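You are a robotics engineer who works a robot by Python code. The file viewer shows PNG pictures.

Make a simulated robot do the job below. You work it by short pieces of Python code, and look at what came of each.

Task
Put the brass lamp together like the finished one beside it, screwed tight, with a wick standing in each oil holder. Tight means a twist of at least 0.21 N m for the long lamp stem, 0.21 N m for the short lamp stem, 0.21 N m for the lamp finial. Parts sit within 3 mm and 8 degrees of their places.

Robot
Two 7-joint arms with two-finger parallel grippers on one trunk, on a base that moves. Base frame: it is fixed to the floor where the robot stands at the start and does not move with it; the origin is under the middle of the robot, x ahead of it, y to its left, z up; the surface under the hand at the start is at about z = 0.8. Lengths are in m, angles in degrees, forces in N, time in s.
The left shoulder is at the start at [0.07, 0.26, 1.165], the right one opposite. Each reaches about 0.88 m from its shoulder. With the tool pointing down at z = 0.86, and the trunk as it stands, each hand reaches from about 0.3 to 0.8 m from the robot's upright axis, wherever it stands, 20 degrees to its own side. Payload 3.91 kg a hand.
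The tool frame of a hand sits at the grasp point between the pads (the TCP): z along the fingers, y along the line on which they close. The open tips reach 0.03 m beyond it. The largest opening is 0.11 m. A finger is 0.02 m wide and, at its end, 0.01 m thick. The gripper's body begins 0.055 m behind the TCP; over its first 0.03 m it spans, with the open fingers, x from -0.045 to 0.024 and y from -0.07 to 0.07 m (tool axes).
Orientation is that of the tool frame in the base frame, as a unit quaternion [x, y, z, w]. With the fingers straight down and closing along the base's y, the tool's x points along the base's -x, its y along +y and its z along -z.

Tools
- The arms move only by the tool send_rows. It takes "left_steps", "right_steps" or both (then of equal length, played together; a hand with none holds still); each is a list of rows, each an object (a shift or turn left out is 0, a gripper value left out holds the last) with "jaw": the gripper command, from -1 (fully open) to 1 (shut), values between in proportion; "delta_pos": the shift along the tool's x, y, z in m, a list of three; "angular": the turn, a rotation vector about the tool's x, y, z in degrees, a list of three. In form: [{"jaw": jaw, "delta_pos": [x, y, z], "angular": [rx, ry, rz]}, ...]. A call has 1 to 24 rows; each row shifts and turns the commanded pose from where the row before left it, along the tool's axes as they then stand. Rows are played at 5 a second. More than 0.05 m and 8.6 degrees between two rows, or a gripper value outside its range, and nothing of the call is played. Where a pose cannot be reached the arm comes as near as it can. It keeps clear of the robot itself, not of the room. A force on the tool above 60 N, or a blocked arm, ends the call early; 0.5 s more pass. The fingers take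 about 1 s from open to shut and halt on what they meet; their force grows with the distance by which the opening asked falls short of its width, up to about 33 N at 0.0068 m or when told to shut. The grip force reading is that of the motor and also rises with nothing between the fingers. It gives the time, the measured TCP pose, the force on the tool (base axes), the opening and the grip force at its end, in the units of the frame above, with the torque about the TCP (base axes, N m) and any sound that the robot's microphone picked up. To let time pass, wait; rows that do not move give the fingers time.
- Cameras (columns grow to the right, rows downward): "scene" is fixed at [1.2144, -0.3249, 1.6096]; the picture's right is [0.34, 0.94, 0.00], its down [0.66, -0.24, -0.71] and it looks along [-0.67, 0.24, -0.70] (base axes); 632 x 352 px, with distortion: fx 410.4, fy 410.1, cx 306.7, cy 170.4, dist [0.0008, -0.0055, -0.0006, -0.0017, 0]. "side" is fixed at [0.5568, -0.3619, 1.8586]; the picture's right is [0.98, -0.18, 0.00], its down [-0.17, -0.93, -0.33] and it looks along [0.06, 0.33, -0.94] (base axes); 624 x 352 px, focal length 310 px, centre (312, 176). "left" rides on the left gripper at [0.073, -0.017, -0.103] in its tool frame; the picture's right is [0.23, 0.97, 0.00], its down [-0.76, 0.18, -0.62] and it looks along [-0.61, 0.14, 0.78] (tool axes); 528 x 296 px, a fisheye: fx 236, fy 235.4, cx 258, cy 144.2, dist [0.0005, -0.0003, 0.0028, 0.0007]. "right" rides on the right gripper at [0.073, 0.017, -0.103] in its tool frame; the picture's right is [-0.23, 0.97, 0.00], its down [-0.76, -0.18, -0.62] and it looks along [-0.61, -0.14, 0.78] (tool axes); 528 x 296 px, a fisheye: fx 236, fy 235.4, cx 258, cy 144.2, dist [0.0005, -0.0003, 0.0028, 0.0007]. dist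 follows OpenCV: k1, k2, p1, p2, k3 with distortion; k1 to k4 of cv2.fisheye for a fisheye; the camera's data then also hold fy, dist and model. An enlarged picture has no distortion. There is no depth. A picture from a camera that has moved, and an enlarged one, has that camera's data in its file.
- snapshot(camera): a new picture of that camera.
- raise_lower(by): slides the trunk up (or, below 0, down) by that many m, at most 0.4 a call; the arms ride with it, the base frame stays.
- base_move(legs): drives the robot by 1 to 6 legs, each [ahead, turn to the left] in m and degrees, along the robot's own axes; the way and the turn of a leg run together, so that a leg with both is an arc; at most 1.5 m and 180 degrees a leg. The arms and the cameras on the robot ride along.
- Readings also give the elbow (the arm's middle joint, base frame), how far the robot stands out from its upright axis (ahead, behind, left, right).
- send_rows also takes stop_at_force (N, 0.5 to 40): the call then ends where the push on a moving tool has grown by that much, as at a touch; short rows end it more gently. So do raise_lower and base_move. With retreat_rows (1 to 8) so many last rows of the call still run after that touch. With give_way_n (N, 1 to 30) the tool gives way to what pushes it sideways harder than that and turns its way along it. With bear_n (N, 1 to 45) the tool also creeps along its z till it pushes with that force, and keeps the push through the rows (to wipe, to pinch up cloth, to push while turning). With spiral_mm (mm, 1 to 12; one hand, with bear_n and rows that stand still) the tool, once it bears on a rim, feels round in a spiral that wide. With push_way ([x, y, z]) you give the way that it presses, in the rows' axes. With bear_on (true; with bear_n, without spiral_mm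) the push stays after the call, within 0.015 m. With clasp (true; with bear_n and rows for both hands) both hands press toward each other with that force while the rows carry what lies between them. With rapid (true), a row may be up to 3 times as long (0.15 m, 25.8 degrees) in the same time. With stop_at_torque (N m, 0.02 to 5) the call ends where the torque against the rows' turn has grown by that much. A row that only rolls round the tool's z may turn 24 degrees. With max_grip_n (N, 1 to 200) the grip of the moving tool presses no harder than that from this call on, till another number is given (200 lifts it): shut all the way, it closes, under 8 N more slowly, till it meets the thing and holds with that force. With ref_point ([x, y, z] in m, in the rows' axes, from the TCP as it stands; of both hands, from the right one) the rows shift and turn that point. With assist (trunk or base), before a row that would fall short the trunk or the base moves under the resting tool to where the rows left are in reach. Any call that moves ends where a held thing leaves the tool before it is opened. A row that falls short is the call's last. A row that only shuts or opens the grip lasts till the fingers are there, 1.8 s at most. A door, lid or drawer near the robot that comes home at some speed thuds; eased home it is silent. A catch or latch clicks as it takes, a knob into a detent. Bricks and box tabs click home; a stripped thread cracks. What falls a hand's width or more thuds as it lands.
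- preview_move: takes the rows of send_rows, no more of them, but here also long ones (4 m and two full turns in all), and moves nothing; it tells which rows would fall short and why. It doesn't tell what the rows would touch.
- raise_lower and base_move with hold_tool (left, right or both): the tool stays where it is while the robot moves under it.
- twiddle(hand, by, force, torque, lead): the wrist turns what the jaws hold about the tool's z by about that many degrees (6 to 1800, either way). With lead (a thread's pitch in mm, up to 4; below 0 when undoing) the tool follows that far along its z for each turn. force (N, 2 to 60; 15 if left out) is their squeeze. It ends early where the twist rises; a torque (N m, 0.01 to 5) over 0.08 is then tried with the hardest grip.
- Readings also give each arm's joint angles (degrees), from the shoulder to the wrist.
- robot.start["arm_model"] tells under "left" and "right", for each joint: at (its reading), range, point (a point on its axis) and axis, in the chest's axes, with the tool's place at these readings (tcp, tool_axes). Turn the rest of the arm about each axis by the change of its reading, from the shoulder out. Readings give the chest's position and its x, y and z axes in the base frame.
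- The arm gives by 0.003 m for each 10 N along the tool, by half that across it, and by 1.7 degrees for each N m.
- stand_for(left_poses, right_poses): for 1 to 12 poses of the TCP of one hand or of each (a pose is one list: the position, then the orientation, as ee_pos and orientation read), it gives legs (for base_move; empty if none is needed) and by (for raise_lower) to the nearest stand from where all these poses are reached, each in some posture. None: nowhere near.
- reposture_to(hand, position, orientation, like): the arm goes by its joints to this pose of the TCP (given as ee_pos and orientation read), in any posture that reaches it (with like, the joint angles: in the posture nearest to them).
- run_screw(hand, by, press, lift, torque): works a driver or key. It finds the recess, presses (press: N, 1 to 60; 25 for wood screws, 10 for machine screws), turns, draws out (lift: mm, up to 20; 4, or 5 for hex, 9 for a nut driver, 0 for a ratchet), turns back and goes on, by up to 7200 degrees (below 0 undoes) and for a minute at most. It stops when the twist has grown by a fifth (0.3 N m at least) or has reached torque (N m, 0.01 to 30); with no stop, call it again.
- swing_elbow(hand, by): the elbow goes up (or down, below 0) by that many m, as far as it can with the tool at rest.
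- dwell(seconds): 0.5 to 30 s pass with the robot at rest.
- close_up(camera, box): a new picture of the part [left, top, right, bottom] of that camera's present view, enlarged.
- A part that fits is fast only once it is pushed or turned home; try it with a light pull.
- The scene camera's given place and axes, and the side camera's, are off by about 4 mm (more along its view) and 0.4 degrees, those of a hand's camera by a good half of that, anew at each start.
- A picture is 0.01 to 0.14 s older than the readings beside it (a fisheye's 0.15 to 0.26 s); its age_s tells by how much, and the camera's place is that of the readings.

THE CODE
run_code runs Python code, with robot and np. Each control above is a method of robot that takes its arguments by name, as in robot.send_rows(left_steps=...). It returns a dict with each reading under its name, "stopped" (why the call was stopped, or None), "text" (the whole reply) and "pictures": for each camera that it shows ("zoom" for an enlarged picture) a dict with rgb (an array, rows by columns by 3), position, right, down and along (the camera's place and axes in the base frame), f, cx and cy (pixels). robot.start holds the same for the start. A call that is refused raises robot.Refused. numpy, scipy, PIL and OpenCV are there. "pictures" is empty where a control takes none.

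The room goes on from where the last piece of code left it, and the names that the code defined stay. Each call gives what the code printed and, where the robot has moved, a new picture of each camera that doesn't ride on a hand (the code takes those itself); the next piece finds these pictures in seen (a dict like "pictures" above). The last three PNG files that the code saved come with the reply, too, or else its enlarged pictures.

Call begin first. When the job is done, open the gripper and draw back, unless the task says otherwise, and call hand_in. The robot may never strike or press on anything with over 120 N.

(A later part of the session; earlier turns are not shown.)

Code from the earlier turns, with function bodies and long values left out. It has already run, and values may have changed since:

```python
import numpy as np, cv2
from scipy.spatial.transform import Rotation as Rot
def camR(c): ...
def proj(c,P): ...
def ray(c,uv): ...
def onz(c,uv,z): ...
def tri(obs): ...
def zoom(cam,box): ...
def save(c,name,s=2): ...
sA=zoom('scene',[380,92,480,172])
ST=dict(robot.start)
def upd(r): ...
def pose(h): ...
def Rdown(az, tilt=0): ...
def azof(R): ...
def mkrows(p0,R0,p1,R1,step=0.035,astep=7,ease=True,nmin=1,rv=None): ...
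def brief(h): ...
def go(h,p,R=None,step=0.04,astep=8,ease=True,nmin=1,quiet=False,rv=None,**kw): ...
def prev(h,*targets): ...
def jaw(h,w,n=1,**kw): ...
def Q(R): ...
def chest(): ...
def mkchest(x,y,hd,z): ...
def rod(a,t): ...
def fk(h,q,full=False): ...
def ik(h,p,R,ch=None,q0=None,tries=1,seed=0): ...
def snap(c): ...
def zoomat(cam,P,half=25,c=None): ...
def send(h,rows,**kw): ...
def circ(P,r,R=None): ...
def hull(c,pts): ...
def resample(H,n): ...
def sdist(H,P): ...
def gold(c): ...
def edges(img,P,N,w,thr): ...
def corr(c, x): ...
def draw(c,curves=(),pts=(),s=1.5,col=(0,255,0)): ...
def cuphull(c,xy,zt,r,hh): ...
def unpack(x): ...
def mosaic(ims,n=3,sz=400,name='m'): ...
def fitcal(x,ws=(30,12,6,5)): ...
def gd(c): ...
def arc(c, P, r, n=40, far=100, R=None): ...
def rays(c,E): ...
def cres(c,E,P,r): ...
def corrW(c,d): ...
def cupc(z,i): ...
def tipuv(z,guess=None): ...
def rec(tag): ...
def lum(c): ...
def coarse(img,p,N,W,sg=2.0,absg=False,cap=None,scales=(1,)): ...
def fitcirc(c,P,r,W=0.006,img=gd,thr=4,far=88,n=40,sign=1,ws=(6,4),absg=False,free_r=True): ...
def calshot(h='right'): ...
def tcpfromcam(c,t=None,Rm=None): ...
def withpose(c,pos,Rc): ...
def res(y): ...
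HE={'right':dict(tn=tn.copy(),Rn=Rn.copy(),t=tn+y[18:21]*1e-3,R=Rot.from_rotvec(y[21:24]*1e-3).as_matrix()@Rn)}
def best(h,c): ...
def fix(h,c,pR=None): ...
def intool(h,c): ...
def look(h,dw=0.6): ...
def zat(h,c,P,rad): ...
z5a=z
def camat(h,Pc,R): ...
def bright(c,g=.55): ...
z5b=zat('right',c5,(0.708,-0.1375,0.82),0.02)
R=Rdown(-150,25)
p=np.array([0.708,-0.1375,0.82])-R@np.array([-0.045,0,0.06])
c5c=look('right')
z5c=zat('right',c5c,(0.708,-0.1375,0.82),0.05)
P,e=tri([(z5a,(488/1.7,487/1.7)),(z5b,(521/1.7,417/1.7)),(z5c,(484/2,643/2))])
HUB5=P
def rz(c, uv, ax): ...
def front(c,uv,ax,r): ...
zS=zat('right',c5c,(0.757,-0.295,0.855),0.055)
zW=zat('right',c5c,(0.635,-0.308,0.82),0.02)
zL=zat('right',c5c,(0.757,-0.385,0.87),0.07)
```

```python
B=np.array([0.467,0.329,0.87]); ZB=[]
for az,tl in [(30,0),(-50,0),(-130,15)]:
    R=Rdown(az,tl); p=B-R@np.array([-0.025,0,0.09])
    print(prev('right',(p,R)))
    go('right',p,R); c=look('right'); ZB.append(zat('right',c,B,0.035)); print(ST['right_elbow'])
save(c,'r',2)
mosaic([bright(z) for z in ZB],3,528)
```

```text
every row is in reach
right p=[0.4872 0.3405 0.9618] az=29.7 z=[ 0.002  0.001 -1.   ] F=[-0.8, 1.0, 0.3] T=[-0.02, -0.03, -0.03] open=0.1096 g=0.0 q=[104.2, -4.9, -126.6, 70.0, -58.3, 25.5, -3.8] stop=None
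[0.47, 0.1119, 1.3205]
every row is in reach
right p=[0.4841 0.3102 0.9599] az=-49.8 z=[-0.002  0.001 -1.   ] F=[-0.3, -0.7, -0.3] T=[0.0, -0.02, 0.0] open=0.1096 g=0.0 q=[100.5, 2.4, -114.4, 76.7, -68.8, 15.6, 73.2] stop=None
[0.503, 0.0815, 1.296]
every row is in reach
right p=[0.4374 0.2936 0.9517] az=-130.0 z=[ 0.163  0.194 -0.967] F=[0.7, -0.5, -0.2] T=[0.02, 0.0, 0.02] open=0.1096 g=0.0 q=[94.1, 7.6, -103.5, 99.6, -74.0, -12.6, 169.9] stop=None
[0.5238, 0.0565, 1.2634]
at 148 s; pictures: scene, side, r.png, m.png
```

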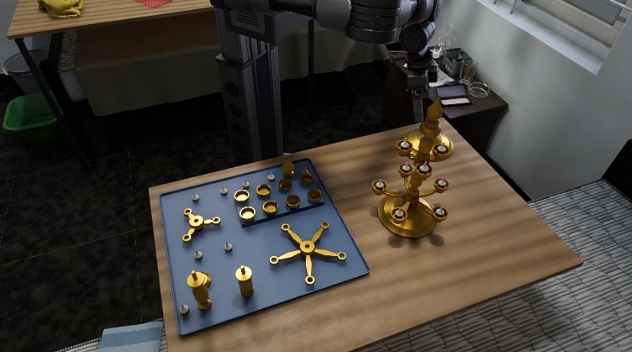

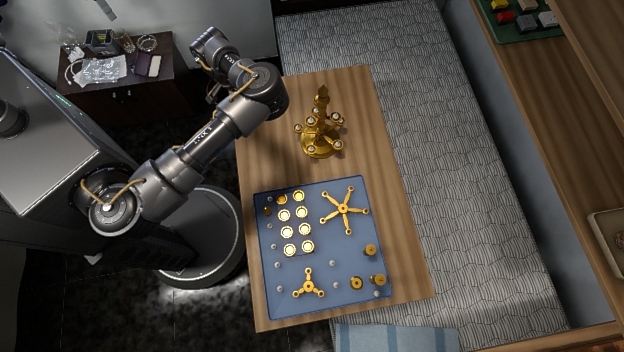

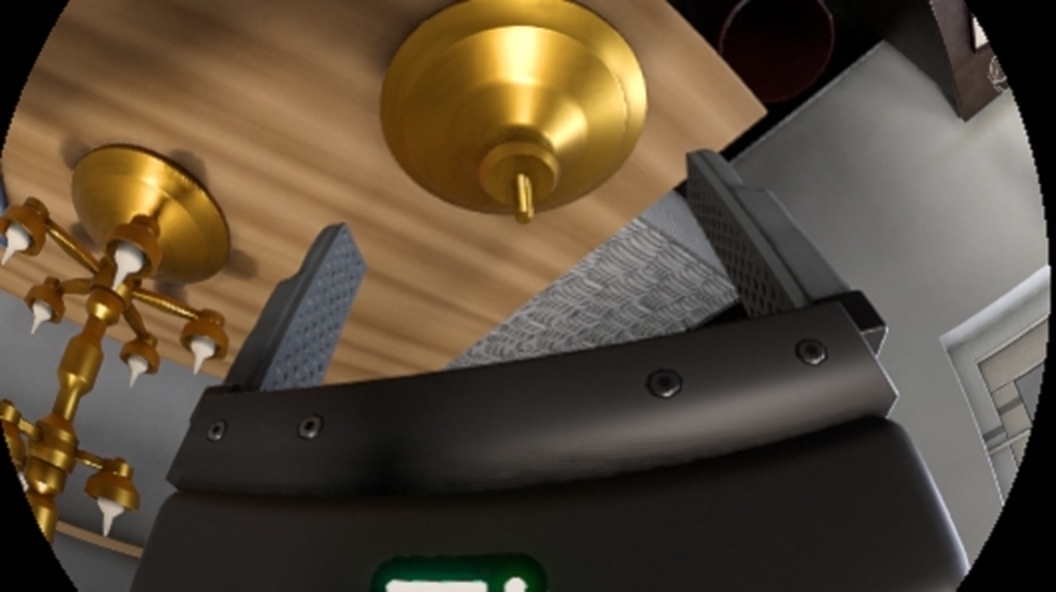

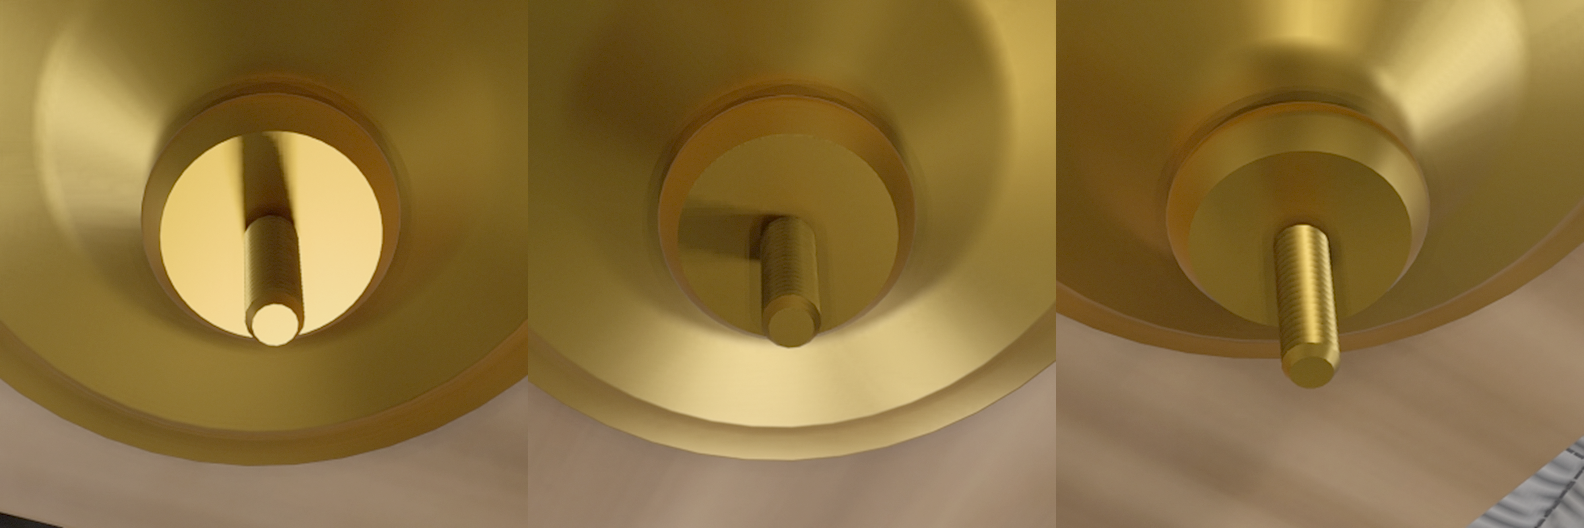

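```python
P,e=tri([(ZB[0],(275,325)),(ZB[1],(791-528,326.5)),(ZB[2],(1311-1056,373))]); print('stud top',P,e); STUD0=P
P2,e=tri([(ZB[0],(271.5,237)),(ZB[1],(788-528,237)),(ZB[2],(1301-1056,241))]); print('shoulder',P2,e); SH0=P2
print('r stud top',np.linalg.norm(onz(ZB[0],(252,325),P[2])-onz(ZB[0],(298,325),P[2]))/2,'r stud',np.linalg.norm(onz(ZB[0],(246,322),P[2]-.001)-onz(ZB[0],(305,322),P[2]-.001))/2)
print('r sh',np.linalg.norm(onz(ZB[0],(160,237),P2[2])-onz(ZB[0],(383,237),P2[2]))/2, rz(ZB[2],(1166-1056,218),P),rz(ZB[2],(1430-1056,205),P))
for uv in [(380/2,105/2),(648/2,100/2),(500/2,212/2)]: X=onz(c,uv,.805); print(X,np.linalg.norm((X-P)[:2]))
go('right',(0.46,0.2,1.05),Rdown(-50),quiet=True); go('right',(0.48,0.05,1.1),Rdown(0))
def Rdir(azz,pitch,roll=0):
    # fingers point toward azz, pitch degrees below level; roll 0: camera on top
    a,b=np.radians([azz,pitch]); z=np.array([np.cos(a)*np.cos(b),np.sin(a)*np.cos(b),-np.sin(b)]); x=np.array([np.cos(a)*np.sin(b),np.sin(a)*np.sin(b),np.cos(b)])
    return np.stack([x,np.cross(z,x),z],1)@Rot.from_euler('z',roll,degrees=True).as_matrix()
for azz in (0,-20,-45):
  for pit,rl in ((0,0),(25,0),(45,0),(60,180),(45,180)):
    R=Rdir(azz,pit,rl); p=np.array([P[0],P[1],0.85])-R[:,2]*0.10
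    print(azz,pit,rl,p.round(2),ik('left',p,R,tries=3))
```

```text
stud top [0.4689 0.3279 0.8871] [0.0005 0.0007 0.0004]
shoulder [0.4687 0.3279 0.8604] [0.0005 0.0007 0.0004]
r stud top 0.0029758299976797627 r stud 0.0038333598151685617
r sh 0.015979503387226566 (np.float64(19.1), np.float64(856.1)) (np.float64(18.8), np.float64(859.0))
[0.5022 0.2616 0.805 ] 0.07413999703771545
[0.4142 0.3797 0.805 ] 0.07534404168055099
[0.5323 0.3641 0.805 ] 0.07306712130752199
right p=[0.4795 0.0502 1.0999] az=-0.0 z=[ 0.008 -0.002 -1.   ] F=[-0.4, -0.2, -0.9] T=[0.0, -0.01, 0.01] open=0.1096 g=0.0 q=[127.5, 39.3, -114.7, 132.9, -71.0, 20.6, 39.2] stop=None
0 0 0 [0.37 0.33 0.85] (array([  28.,   27.,  -90.,   98.,   44.,   -8., -147.]), 0.0, 25.0, array([-0.07,  0.46,  0.94]))
0 25 0 [0.38 0.33 0.89] (array([  47.,   31.,  -95.,  116.,   22.,  -48., -130.]), 0.0, 28.0, array([-0.02,  0.53,  1.01]))
0 45 0 [0.4  0.33 0.92] (array([ 65.,  23., -83., 114., -52., -52., -66.]), 0.0, 30.0, array([0.08, 0.54, 1.09]))
0 60 180 [0.42 0.33 0.94] (array([  87.,   13., -100.,  104.,  -60.,  -29.,  137.]), 0.0, 24.0, array([0.15, 0.52, 1.22]))
0 45 180 [0.4  0.33 0.92] (array([ 63.,  23., -81., 114., -54., -53., 113.]), 0.0, 30.0, array([0.07, 0.54, 1.08]))
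-20 0 0 [0.37 0.36 0.85] (array([  40.,   34.,  -93.,   90.,   28.,   12., -130.]), 0.0, 42.0, array([-0.06,  0.52,  0.99]))
-20 25 0 [0.38 0.36 0.89] (array([  47.,   38.,  -80.,  108.,  -10.,  -19., -122.]), 0.0, 36.0, array([-0.05,  0.56,  1.03]))
-20 45 0 [0.4  0.35 0.92] (array([ 65.,  30., -80., 108., -44., -28., -94.]), 0.0, 36.0, array([0.04, 0.57, 1.1 ]))
-20 60 180 [0.42 0.34 0.94] (array([ 82.,  19., -93., 100., -56., -18., 105.]), 0.0, 28.0, array([0.12, 0.55, 1.19]))
-20 45 180 [0.4  0.35 0.92] (array([ 61.,  29., -76., 107., -47., -29.,  85.]), 0.0, 37.0, array([0.04, 0.56, 1.09]))
-45 0 0 [0.4  0.4  0.85] (array([  51.,   29.,  -97.,   65.,   16.,   47., -120.]), 0.0, 50.0, array([0.01, 0.53, 1.02]))
-45 25 0 [0.4  0.39 0.89] (array([  63.,   34.,  -90.,   86.,  -20.,   19., -126.]), 0.0, 46.0, array([0.01, 0.58, 1.09]))
-45 45 0 [0.42 0.38 0.92] (array([  76.,   28.,  -94.,   91.,  -38.,    6., -114.]), 0.0, 46.0, array([0.06, 0.57, 1.16]))
-45 60 180 [0.43 0.36 0.94] (array([ 85.,  18., -97.,  87., -52.,   3.,  75.]), 0.0, 32.0, array([0.12, 0.55, 1.21]))
-45 45 180 [0.42 0.38 0.92] (array([ 71.,  28., -84.,  90., -46.,   4.,  62.]), 0.0, 38.0, array([0.06, 0.57, 1.13]))
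at 154 s; pictures: scene, side
```

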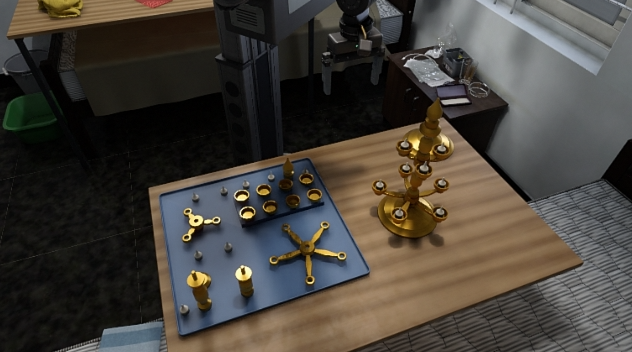

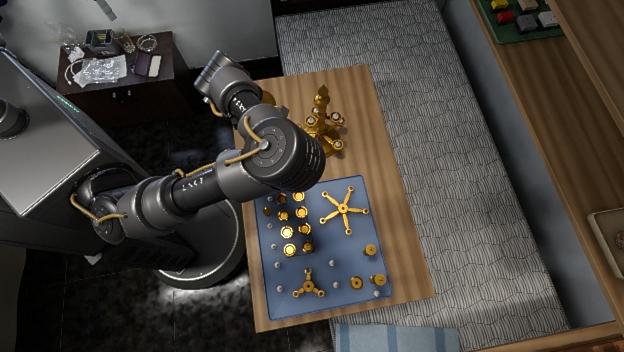

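```python
S1=seen['side']
for uv in [(55,92),(172,80),(170,42),(60,52)]: print('cab',onz(S1,uv,.6),onz(S1,uv,.75))
RL=Rdir(-20,25,180); pL=camat('left',(0.4688-.27*np.cos(np.radians(20)),0.3279+.27*np.sin(np.radians(20)),0.90),RL); print(pL,ik('left',pL,RL,tries=4))
way=[((0.2,0.46,1.15),Rdown(110)),((0.28,0.42,1.05),Rdir(-20,60,180)),(pL,RL)]
print(prev('left',*way))
```

```text
cab [-0.4885  0.7053  0.6   ] [-0.3639  0.5781  0.75  ]
cab [0.0599 0.6743 0.6   ] [0.1191 0.5508 0.75  ]
cab [0.0573 0.907  0.6   ] [0.1168 0.7558 0.75  ]
cab [-0.485   0.9423  0.6   ] [-0.3608  0.7869  0.75  ]
[0.3382 0.3933 0.9223] (array([ 30.,  40., -47., 115., -33., -19.,  55.]), 0.0, 29.0, array([-0.11,  0.53,  0.99]))
every row is in reach
at 154 s; pictures: scene, side
```

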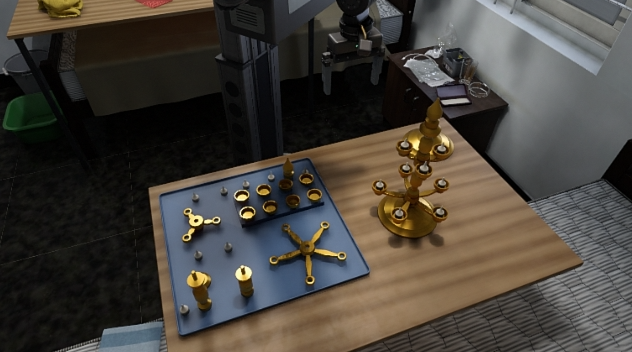

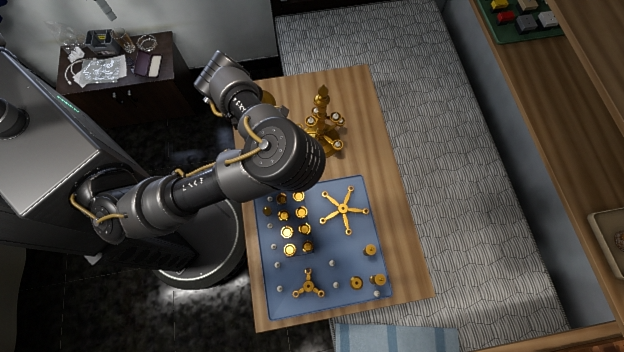

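```python
Pc,e=tri([(sA,(403,117)),(S1,(172,80))]); print(Pc,e)
if Pc[2]<0.72:
    for p,R in way: go('left',p,R); print(ST['left_elbow'])
    cl=look('left'); save(cl,'l',2); zl=zat('left',cl,(0.4688,0.3279,0.85),0.085); save(bright(zl),'z',2)
    print(proj(zl,[STUD0,SH0])*2)
```

```text
[-0.0062  0.8163  0.4331] [0.0037 0.0037]
left p=[0.1999 0.4622 1.1515] az=110.2 z=[-0.001 -0.002 -1.   ] F=[-0.5, 0.2, 0.3] T=[0.01, 0.01, -0.03] open=0.1103 g=0.0 q=[134.1, 33.3, -118.1, 121.6, -69.3, 29.7, 66.7] stop=None
[-0.0283, 0.545, 1.4644]
left p=[0.2801 0.4188 1.0498] az=159.8 z=[ 0.469 -0.174 -0.866] F=[0.8, -0.4, -0.7] T=[0.0, -0.02, -0.02] open=0.1103 g=0.1 q=[111.6, 41.0, -113.5, 127.7, -46.1, -5.9, 116.1] stop=None
[-0.0224, 0.602, 1.3478]
left p=[0.3388 0.3944 0.9212] az=160.4 z=[ 0.856 -0.302 -0.42 ] F=[-0.3, 0.3, 0.5] T=[-0.01, -0.02, -0.04] open=0.1103 g=0.0 q=[68.7, 45.9, -110.2, 114.9, 8.0, -17.0, 66.1] stop=None
[-0.0597, 0.6079, 1.1298]
[[512.2443 708.6453]
 [538.993  554.9322]]
at 163 s; pictures: scene, side, l.png, z.png
```

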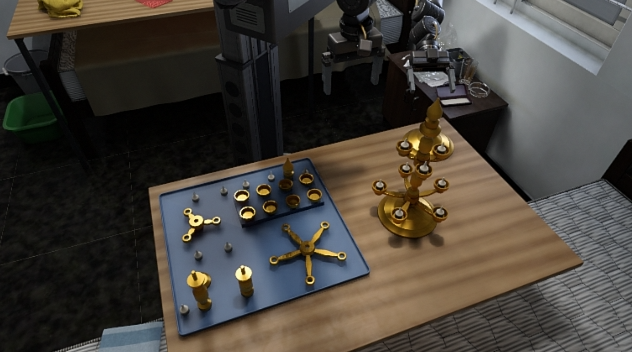

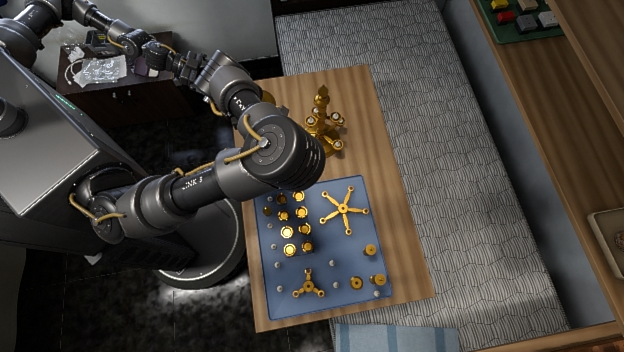

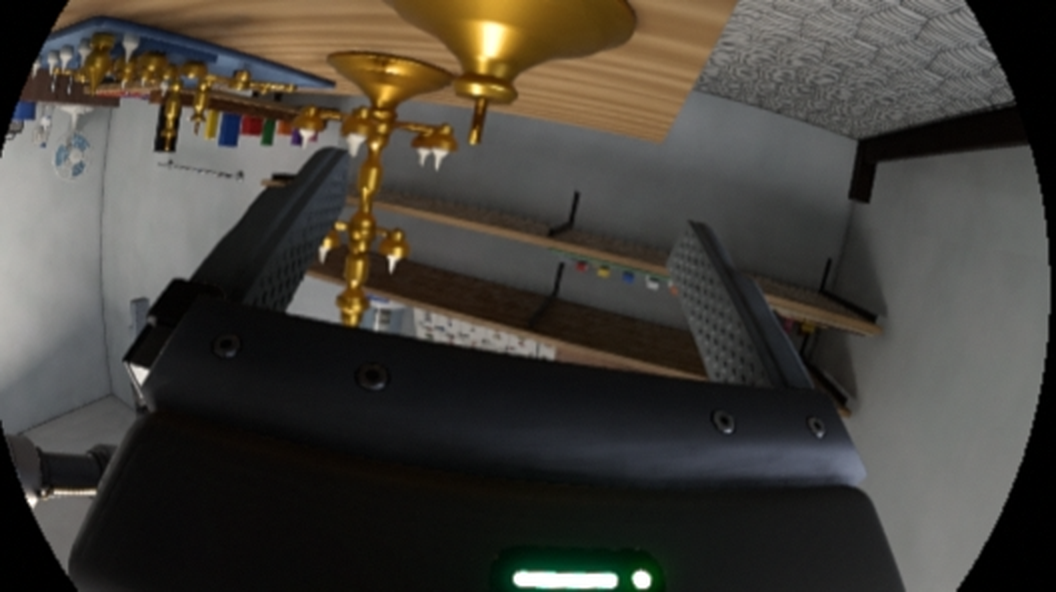

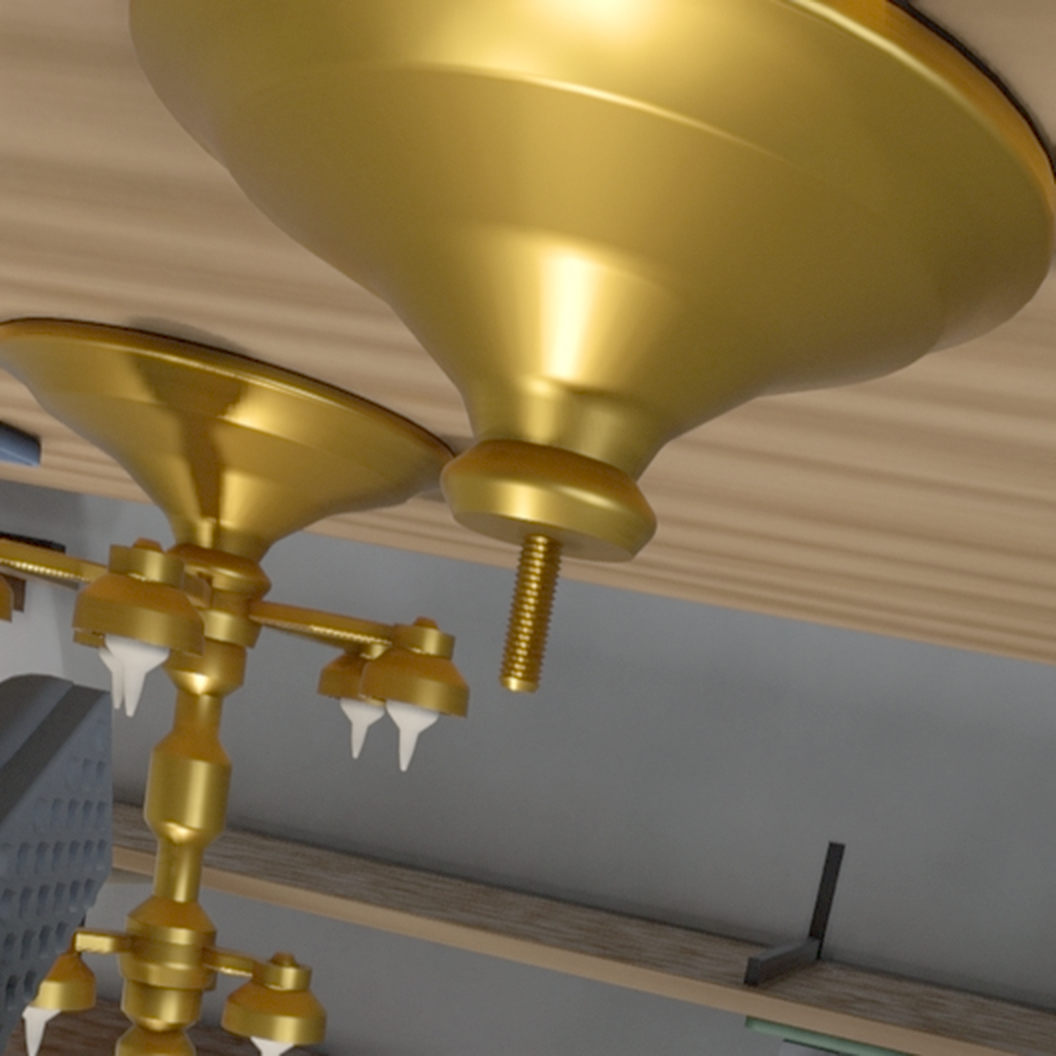

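```python
def rect(c,O,U,V,ur,vr,ppm=8,grid=5,lab=10,g=.6,v0=0,marks=()):
    # picture of the plane O+u*U+v*V (mm), u to the right, v up
    us=np.arange(ur[0],ur[1],1/ppm); vs=np.arange(vr[1],vr[0],-1/ppm); UU,VV=np.meshgrid(us,vs)
    P=np.array(O)+(UU.reshape(-1,1)*np.array(U)+(VV.reshape(-1,1)-v0)*np.array(V))*1e-3
    uv=proj(c,P).astype(np.float32).reshape(*UU.shape,2)
    im=cv2.remap(bright(c['rgb'],g),uv[...,0],uv[...,1],cv2.INTER_CUBIC); im=np.ascontiguousarray(im)
    px=lambda u,v:(int(round((u-ur[0])*ppm)),int(round((vr[1]-v)*ppm)))
    if grid:
        for u in np.arange(np.ceil(ur[0]/grid)*grid,ur[1],grid):
            for v in np.arange(np.ceil(vr[0]/grid)*grid,vr[1],grid): cv2.circle(im,px(u,v),1,(0,255,255) if (u%lab==0 and v%lab==0) else (0,140,255),-1)
            if u%lab==0: cv2.putText(im,str(int(u)),(px(u,0)[0]-8,im.shape[0]-4),0,.4,(0,255,0),1)
        for v in np.arange(np.ceil(vr[0]/lab)*lab,vr[1],lab): cv2.putText(im,str(int(v)),(1,px(0,v)[1]+4),0,.4,(0,255,0),1)
    for m in marks:
        cv2.circle(im,tuple(int(round(16*a)) for a in ((m[0]-ur[0])*ppm,(vr[1]-m[1])*ppm)),int(m[2]*ppm*16),(255,0,0),1,cv2.LINE_AA,4)
    return im
def sideU(c,P):
    d=np.array(P)-c['position']; d[2]=0; d/=np.linalg.norm(d); return np.array([d[1],-d[0],0])
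def elev(c,P,hw,z0,z1,ppm=8,**kw):
    return rect(c,[P[0],P[1],0],sideU(c,[P[0],P[1],0]),[0,0,1],(-hw,hw),(z0,z1),ppm,**kw)
def plan(c,P,hw,ppm=8,**kw): return rect(c,P,[1,0,0],[0,1,0],(-hw,hw),(-hw,hw),ppm,**kw)
def hcat(ims,name='m'):
    H=max(i.shape[0] for i in ims); save(np.hstack([np.pad(i,((0,H-i.shape[0]),(0,4),(0,0))) for i in ims]),name,1)
# shift the left camera so that it agrees with the stud
d=np.mean([ (lambda o,r,P:(P-o)-r*((P-o)@r))(zl['position'],ray(zl,np.array(uv)/2),P) for uv,P in (((519,690),STUD0),((545,538),SH0))],0); print(d)
HE['left']['t']=HE['left']['t']+cl['tcp'][1].T@d
cl=look('left'); M=np.array([0.682,0.135,0.9])
a=zat('left',cl,(.4688,.3279,.85),.06); b=zat('left',cl,(.682,.135,.89),.11); b2=zat('left',cl,(.682,.135,1.04),.11)
hcat([elev(a,STUD0,60,800,900,7)],'a'); hcat([elev(b,M,105,795,1000,4.5,grid=10,lab=20)],'b'); hcat([elev(b2,M,80,950,1160,4.5,grid=10,lab=20)],'c')
```

```text
[ 0.0001 -0.0006  0.0032]
at 163 s; pictures: scene, side, a.png, b.png, c.png
```

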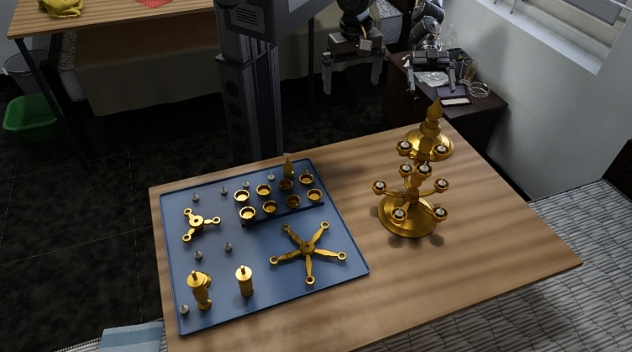

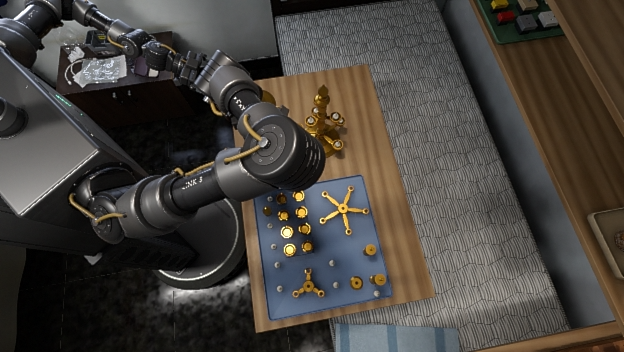

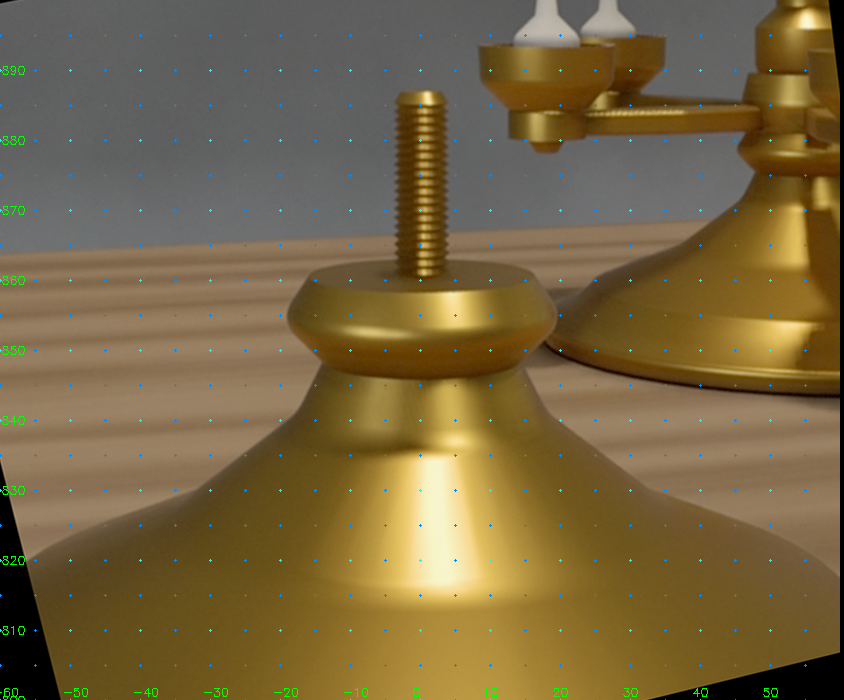

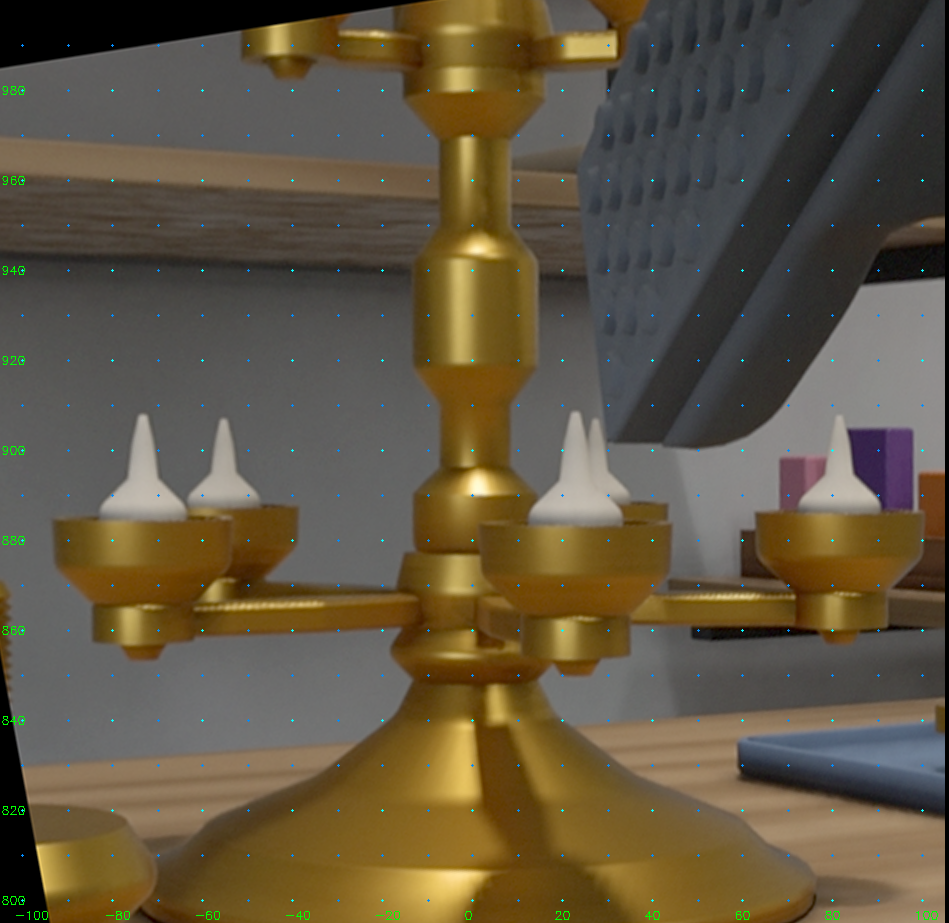

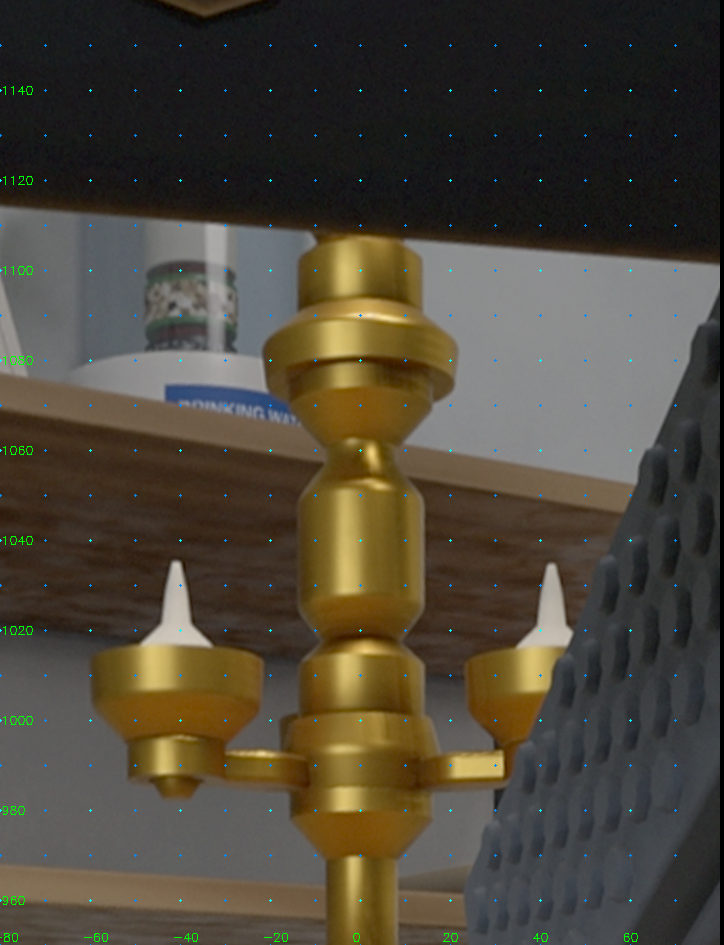

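```python
def rel(h,d,step=0.03,nmin=1,quiet=True,**kw):
    p,R=pose(h); return go(h,p+np.array(d,float),R,step=step,nmin=nmin,quiet=quiet,**kw)
print(prev('right',((0.6,-0.12,1.02),Rdown(30)),((0.708,-0.1428,0.90),Rdown(56.5)),((0.708,-0.1428,0.852),Rdown(56.5))))
jaw('right',0.05)
go('right',(0.6,-0.12,1.02),Rdown(30),quiet=True); print(ST['right_elbow'])
go('right',(0.708,-0.1428,0.885),Rdown(56.5)); print(ST['right_elbow'])
c=look('right'); z=zat('right',c,HUB5,0.03); zz=zat('right',c,HUB5,0.1)
print(c['tcp'][0]); hcat([plan(z,HUB5,25,14,marks=[(0,0,15.5),(0,0,5.5)]),plan(zz,[*HUB5[:2],.8235],100,3.5,grid=10,lab=20)])
```

```text
every row is in reach
[0.5349, -0.3461, 1.3165]
right p=[ 0.7086 -0.1424  0.8865] az=56.5 z=[-0.005 -0.003 -1.   ] F=[0.2, -1.1, 0.8] T=[0.0, -0.02, -0.02] open=0.0504 g=0.0 q=[99.8, 63.7, -126.8, 87.1, -62.5, 5.9, -84.7] stop=None
[0.5712, -0.3001, 1.2571]
[ 0.7095 -0.142   0.8857]
at 170 s; pictures: scene, side, m.png
```

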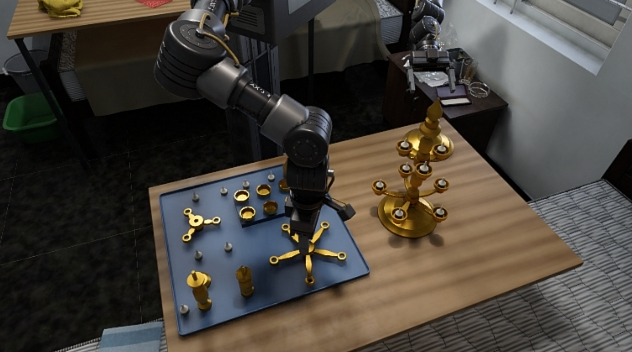

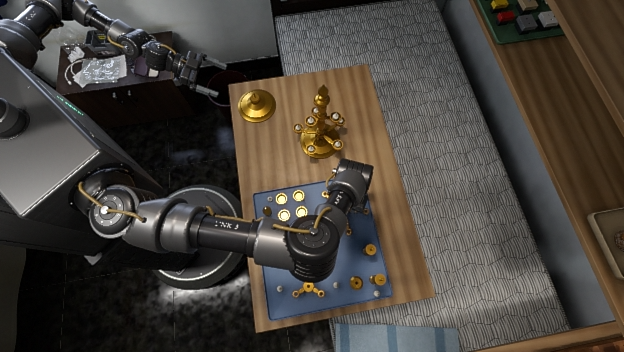

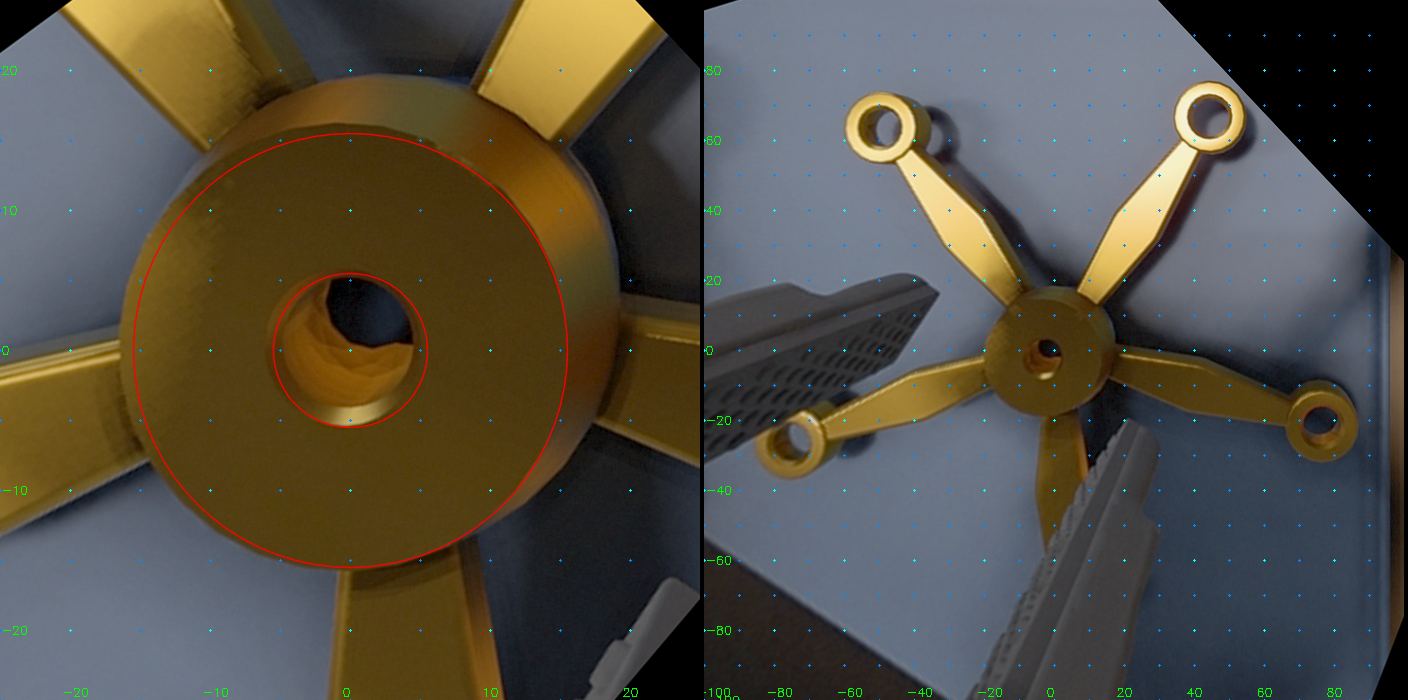

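```python
jaw('right',0.042)
rel('right',(-0.002,-0.0006,-0.02),quiet=False)
r=rel('right',(0,0,-0.016),step=0.003,ease=False,stop_at_force=3,quiet=False)
c=look('right'); z=zat('right',c,HUB5,0.04); print(c['tcp'][0]); print(brief('right'))
p=c['tcp'][0]; hcat([plan(z,[p[0],p[1],HUB5[2]],30,12,marks=[(0,0,16),(0,0,5.5)]),bright(z['rgb'])])
```

```text
right p=[ 0.707  -0.1427  0.8646] az=56.6 z=[-0.004 -0.002 -1.   ] F=[0.7, -0.1, 0.1] T=[0.01, -0.01, -0.01] open=0.0421 g=0.1 q=[96.6, 63.1, -126.7, 86.3, -59.7, 5.0, -84.8] stop=None
STOPPED stopped in row 6 (right hand): the force on the tool changed by as much as was asked; the commanded pose now lies on the row's line, as far along as the tool got
right p=[ 0.7067 -0.1431  0.8537] az=56.6 z=[-0.004 -0.002 -1.   ] F=[0.2, 1.2, 1.0] T=[-0.03, -0.02, 0.02] open=0.0421 g=0.1 q=[94.8, 62.7, -126.7, 85.5, -58.1, 4.7, -85.0] stop=stopped in row 6 (right hand): the force on the tool changed by as much as was asked; the commanded pose now lies on the row's line, as far along as the tool got
[ 0.7074 -0.142   0.8534]
right p=[ 0.7067 -0.1418  0.8537] az=56.6 z=[-0.004 -0.002 -1.   ] F=[-0.4, -0.4, 0.7] T=[0.01, -0.02, -0.02] open=0.0421 g=0.0 q=[94.7, 62.6, -126.6, 85.3, -58.1, 4.8, -84.9] stop=None
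at 173 s; pictures: scene, side, m.png
```

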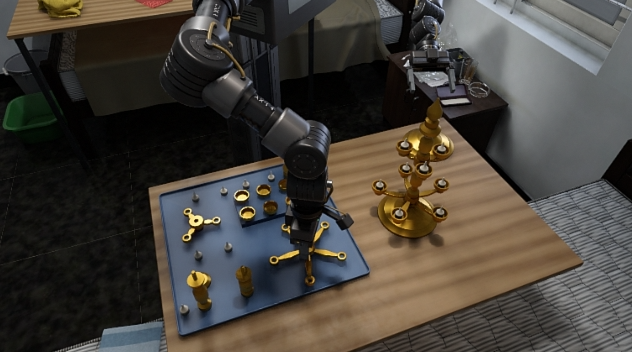

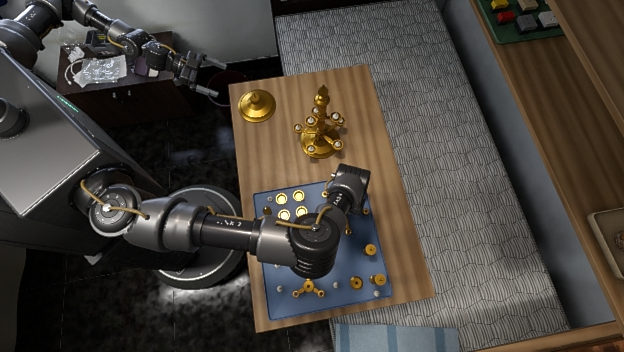

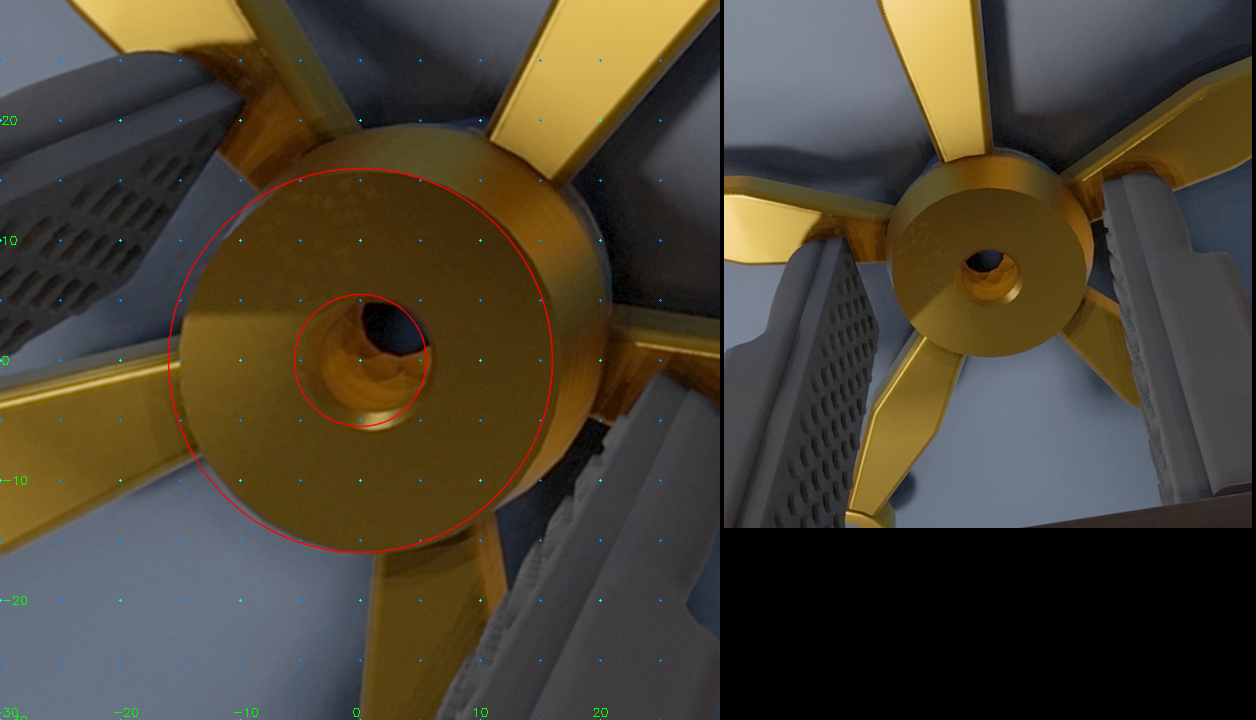

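```python
send('right',[{'jaw':1}],max_grip_n=200); print(brief('right'))
rel('right',(0,0,0.03),step=0.01,quiet=False)
def held(h,c,P,rad,W=25,marks=(),ppm=12):
    # the plane z=P[2] of the tool frame; picture: tool -y to the left... drawn as seen from above with tool +x up
    t=intool(h,c); z=intool(h,zat(h,t,P,rad)); return z,rect(z,[0,0,P[2]],[0,1,0],[1,0,0],(-W,W),(-W,W),ppm,marks=marks)
c=look('right'); print(brief('right'))
zt,im=held('right',c,(0,0,0.022),0.035,marks=[(0,0,16),(0,0,5.5)])
sc=zoom('scene',[255,195,365,285])
hcat([im,sc['rgb']])
```

```text
right p=[ 0.7067 -0.142   0.8538] az=56.6 z=[-0.004 -0.002 -1.   ] F=[-0.3, 1.0, 0.8] T=[-0.03, -0.04, -0.03] open=0.0353 g=33.0 q=[94.8, 62.7, -126.6, 85.4, -58.1, 4.7, -84.9] stop=None
right p=[ 0.706  -0.1436  0.8827] az=56.6 z=[-0.004 -0.002 -1.   ] F=[-0.7, -0.2, -4.5] T=[0.01, -0.02, 0.01] open=0.0353 g=32.5 q=[95.9, 64.9, -121.2, 87.3, -64.5, 3.8, -85.8] stop=None
right p=[ 0.7062 -0.1434  0.8822] az=56.6 z=[-0.004 -0.002 -1.   ] F=[-0.4, 0.4, -4.0] T=[0.02, -0.02, 0.01] open=0.0353 g=32.7 q=[95.8, 64.9, -121.3, 87.2, -64.4, 3.8, -85.8] stop=None
at 177 s; pictures: scene, side, m.png
```

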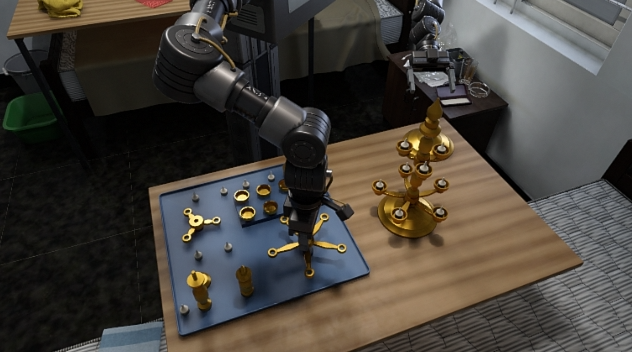

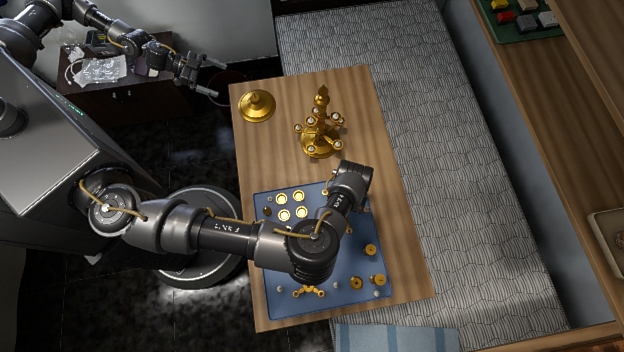

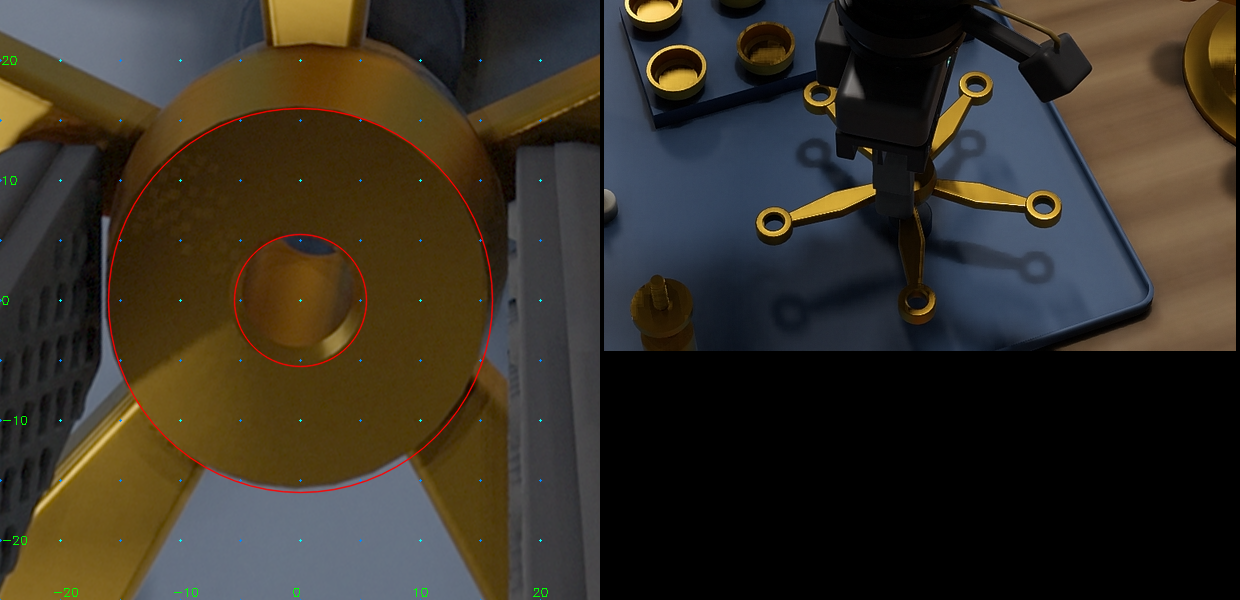

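```python
way=[((0.69,-0.15,1.0),Rdown(56.5)),((0.5,-0.06,1.0),Rdown(70)),((0.455,0.15,1.0),Rdown(85)),((0.4688,0.3279,0.99),Rdown(91)),((0.4688,0.3279,0.935),Rdown(91))]
t=prev('right',*way); print(t)
if 'every row' in t:
    for p,R in way: go('right',p,R,step=0.03)
    c=look('right'); cl=look('left')
    a=zat('left',cl,(.4688,.3279,.89),.045)
    zt,im=held('right',c,(0,0,0.022),0.035,marks=[(0,0,16),(0,0,5.5)])
    hcat([elev(a,STUD0,40,850,925,9),im]); save(c,'r',2); print(c['tcp'][0])
```

```text
every row is in reach
right p=[ 0.6904 -0.1508  0.9997] az=56.6 z=[-0.004 -0.002 -1.   ] F=[0.3, -0.4, -4.0] T=[0.01, -0.01, 0.06] open=0.0353 g=33.1 q=[115.3, 69.4, -121.5, 96.9, -81.6, 7.8, -82.5] stop=None
right p=[ 0.5005 -0.0608  1.0012] az=70.0 z=[ 0.001 -0.004 -1.   ] F=[-0.3, -0.3, -4.6] T=[-0.03, -0.02, 0.01] open=0.0353 g=32.6 q=[116.7, 58.7, -120.6, 140.8, -75.1, 3.0, -42.7] stop=None
right p=[0.454  0.1525 1.0011] az=84.8 z=[ 0.002  0.004 -1.   ] F=[0.1, 0.7, -3.0] T=[-0.03, 0.02, 0.01] open=0.0353 g=32.6 q=[109.1, 23.0, -113.2, 119.6, -68.1, 7.5, -41.9] stop=None
right p=[0.4679 0.3286 0.9917] az=91.0 z=[ 0.003  0.003 -1.   ] F=[0.4, -0.5, -3.3] T=[0.01, 0.01, 0.0] open=0.0353 g=32.7 q=[104.6, -0.9, -116.1, 76.3, -67.5, 20.0, -64.7] stop=None
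right p=[0.4692 0.3266 0.9324] az=91.0 z=[ 0.001  0.001 -1.   ] F=[-0.2, 0.2, -3.7] T=[-0.01, 0.0, 0.01] open=0.0353 g=33.6 q=[98.6, -1.8, -118.6, 73.7, -64.2, 15.9, -65.6] stop=None
[0.4692 0.3273 0.9317]
at 188 s; pictures: scene, side, m.png, r.png
```

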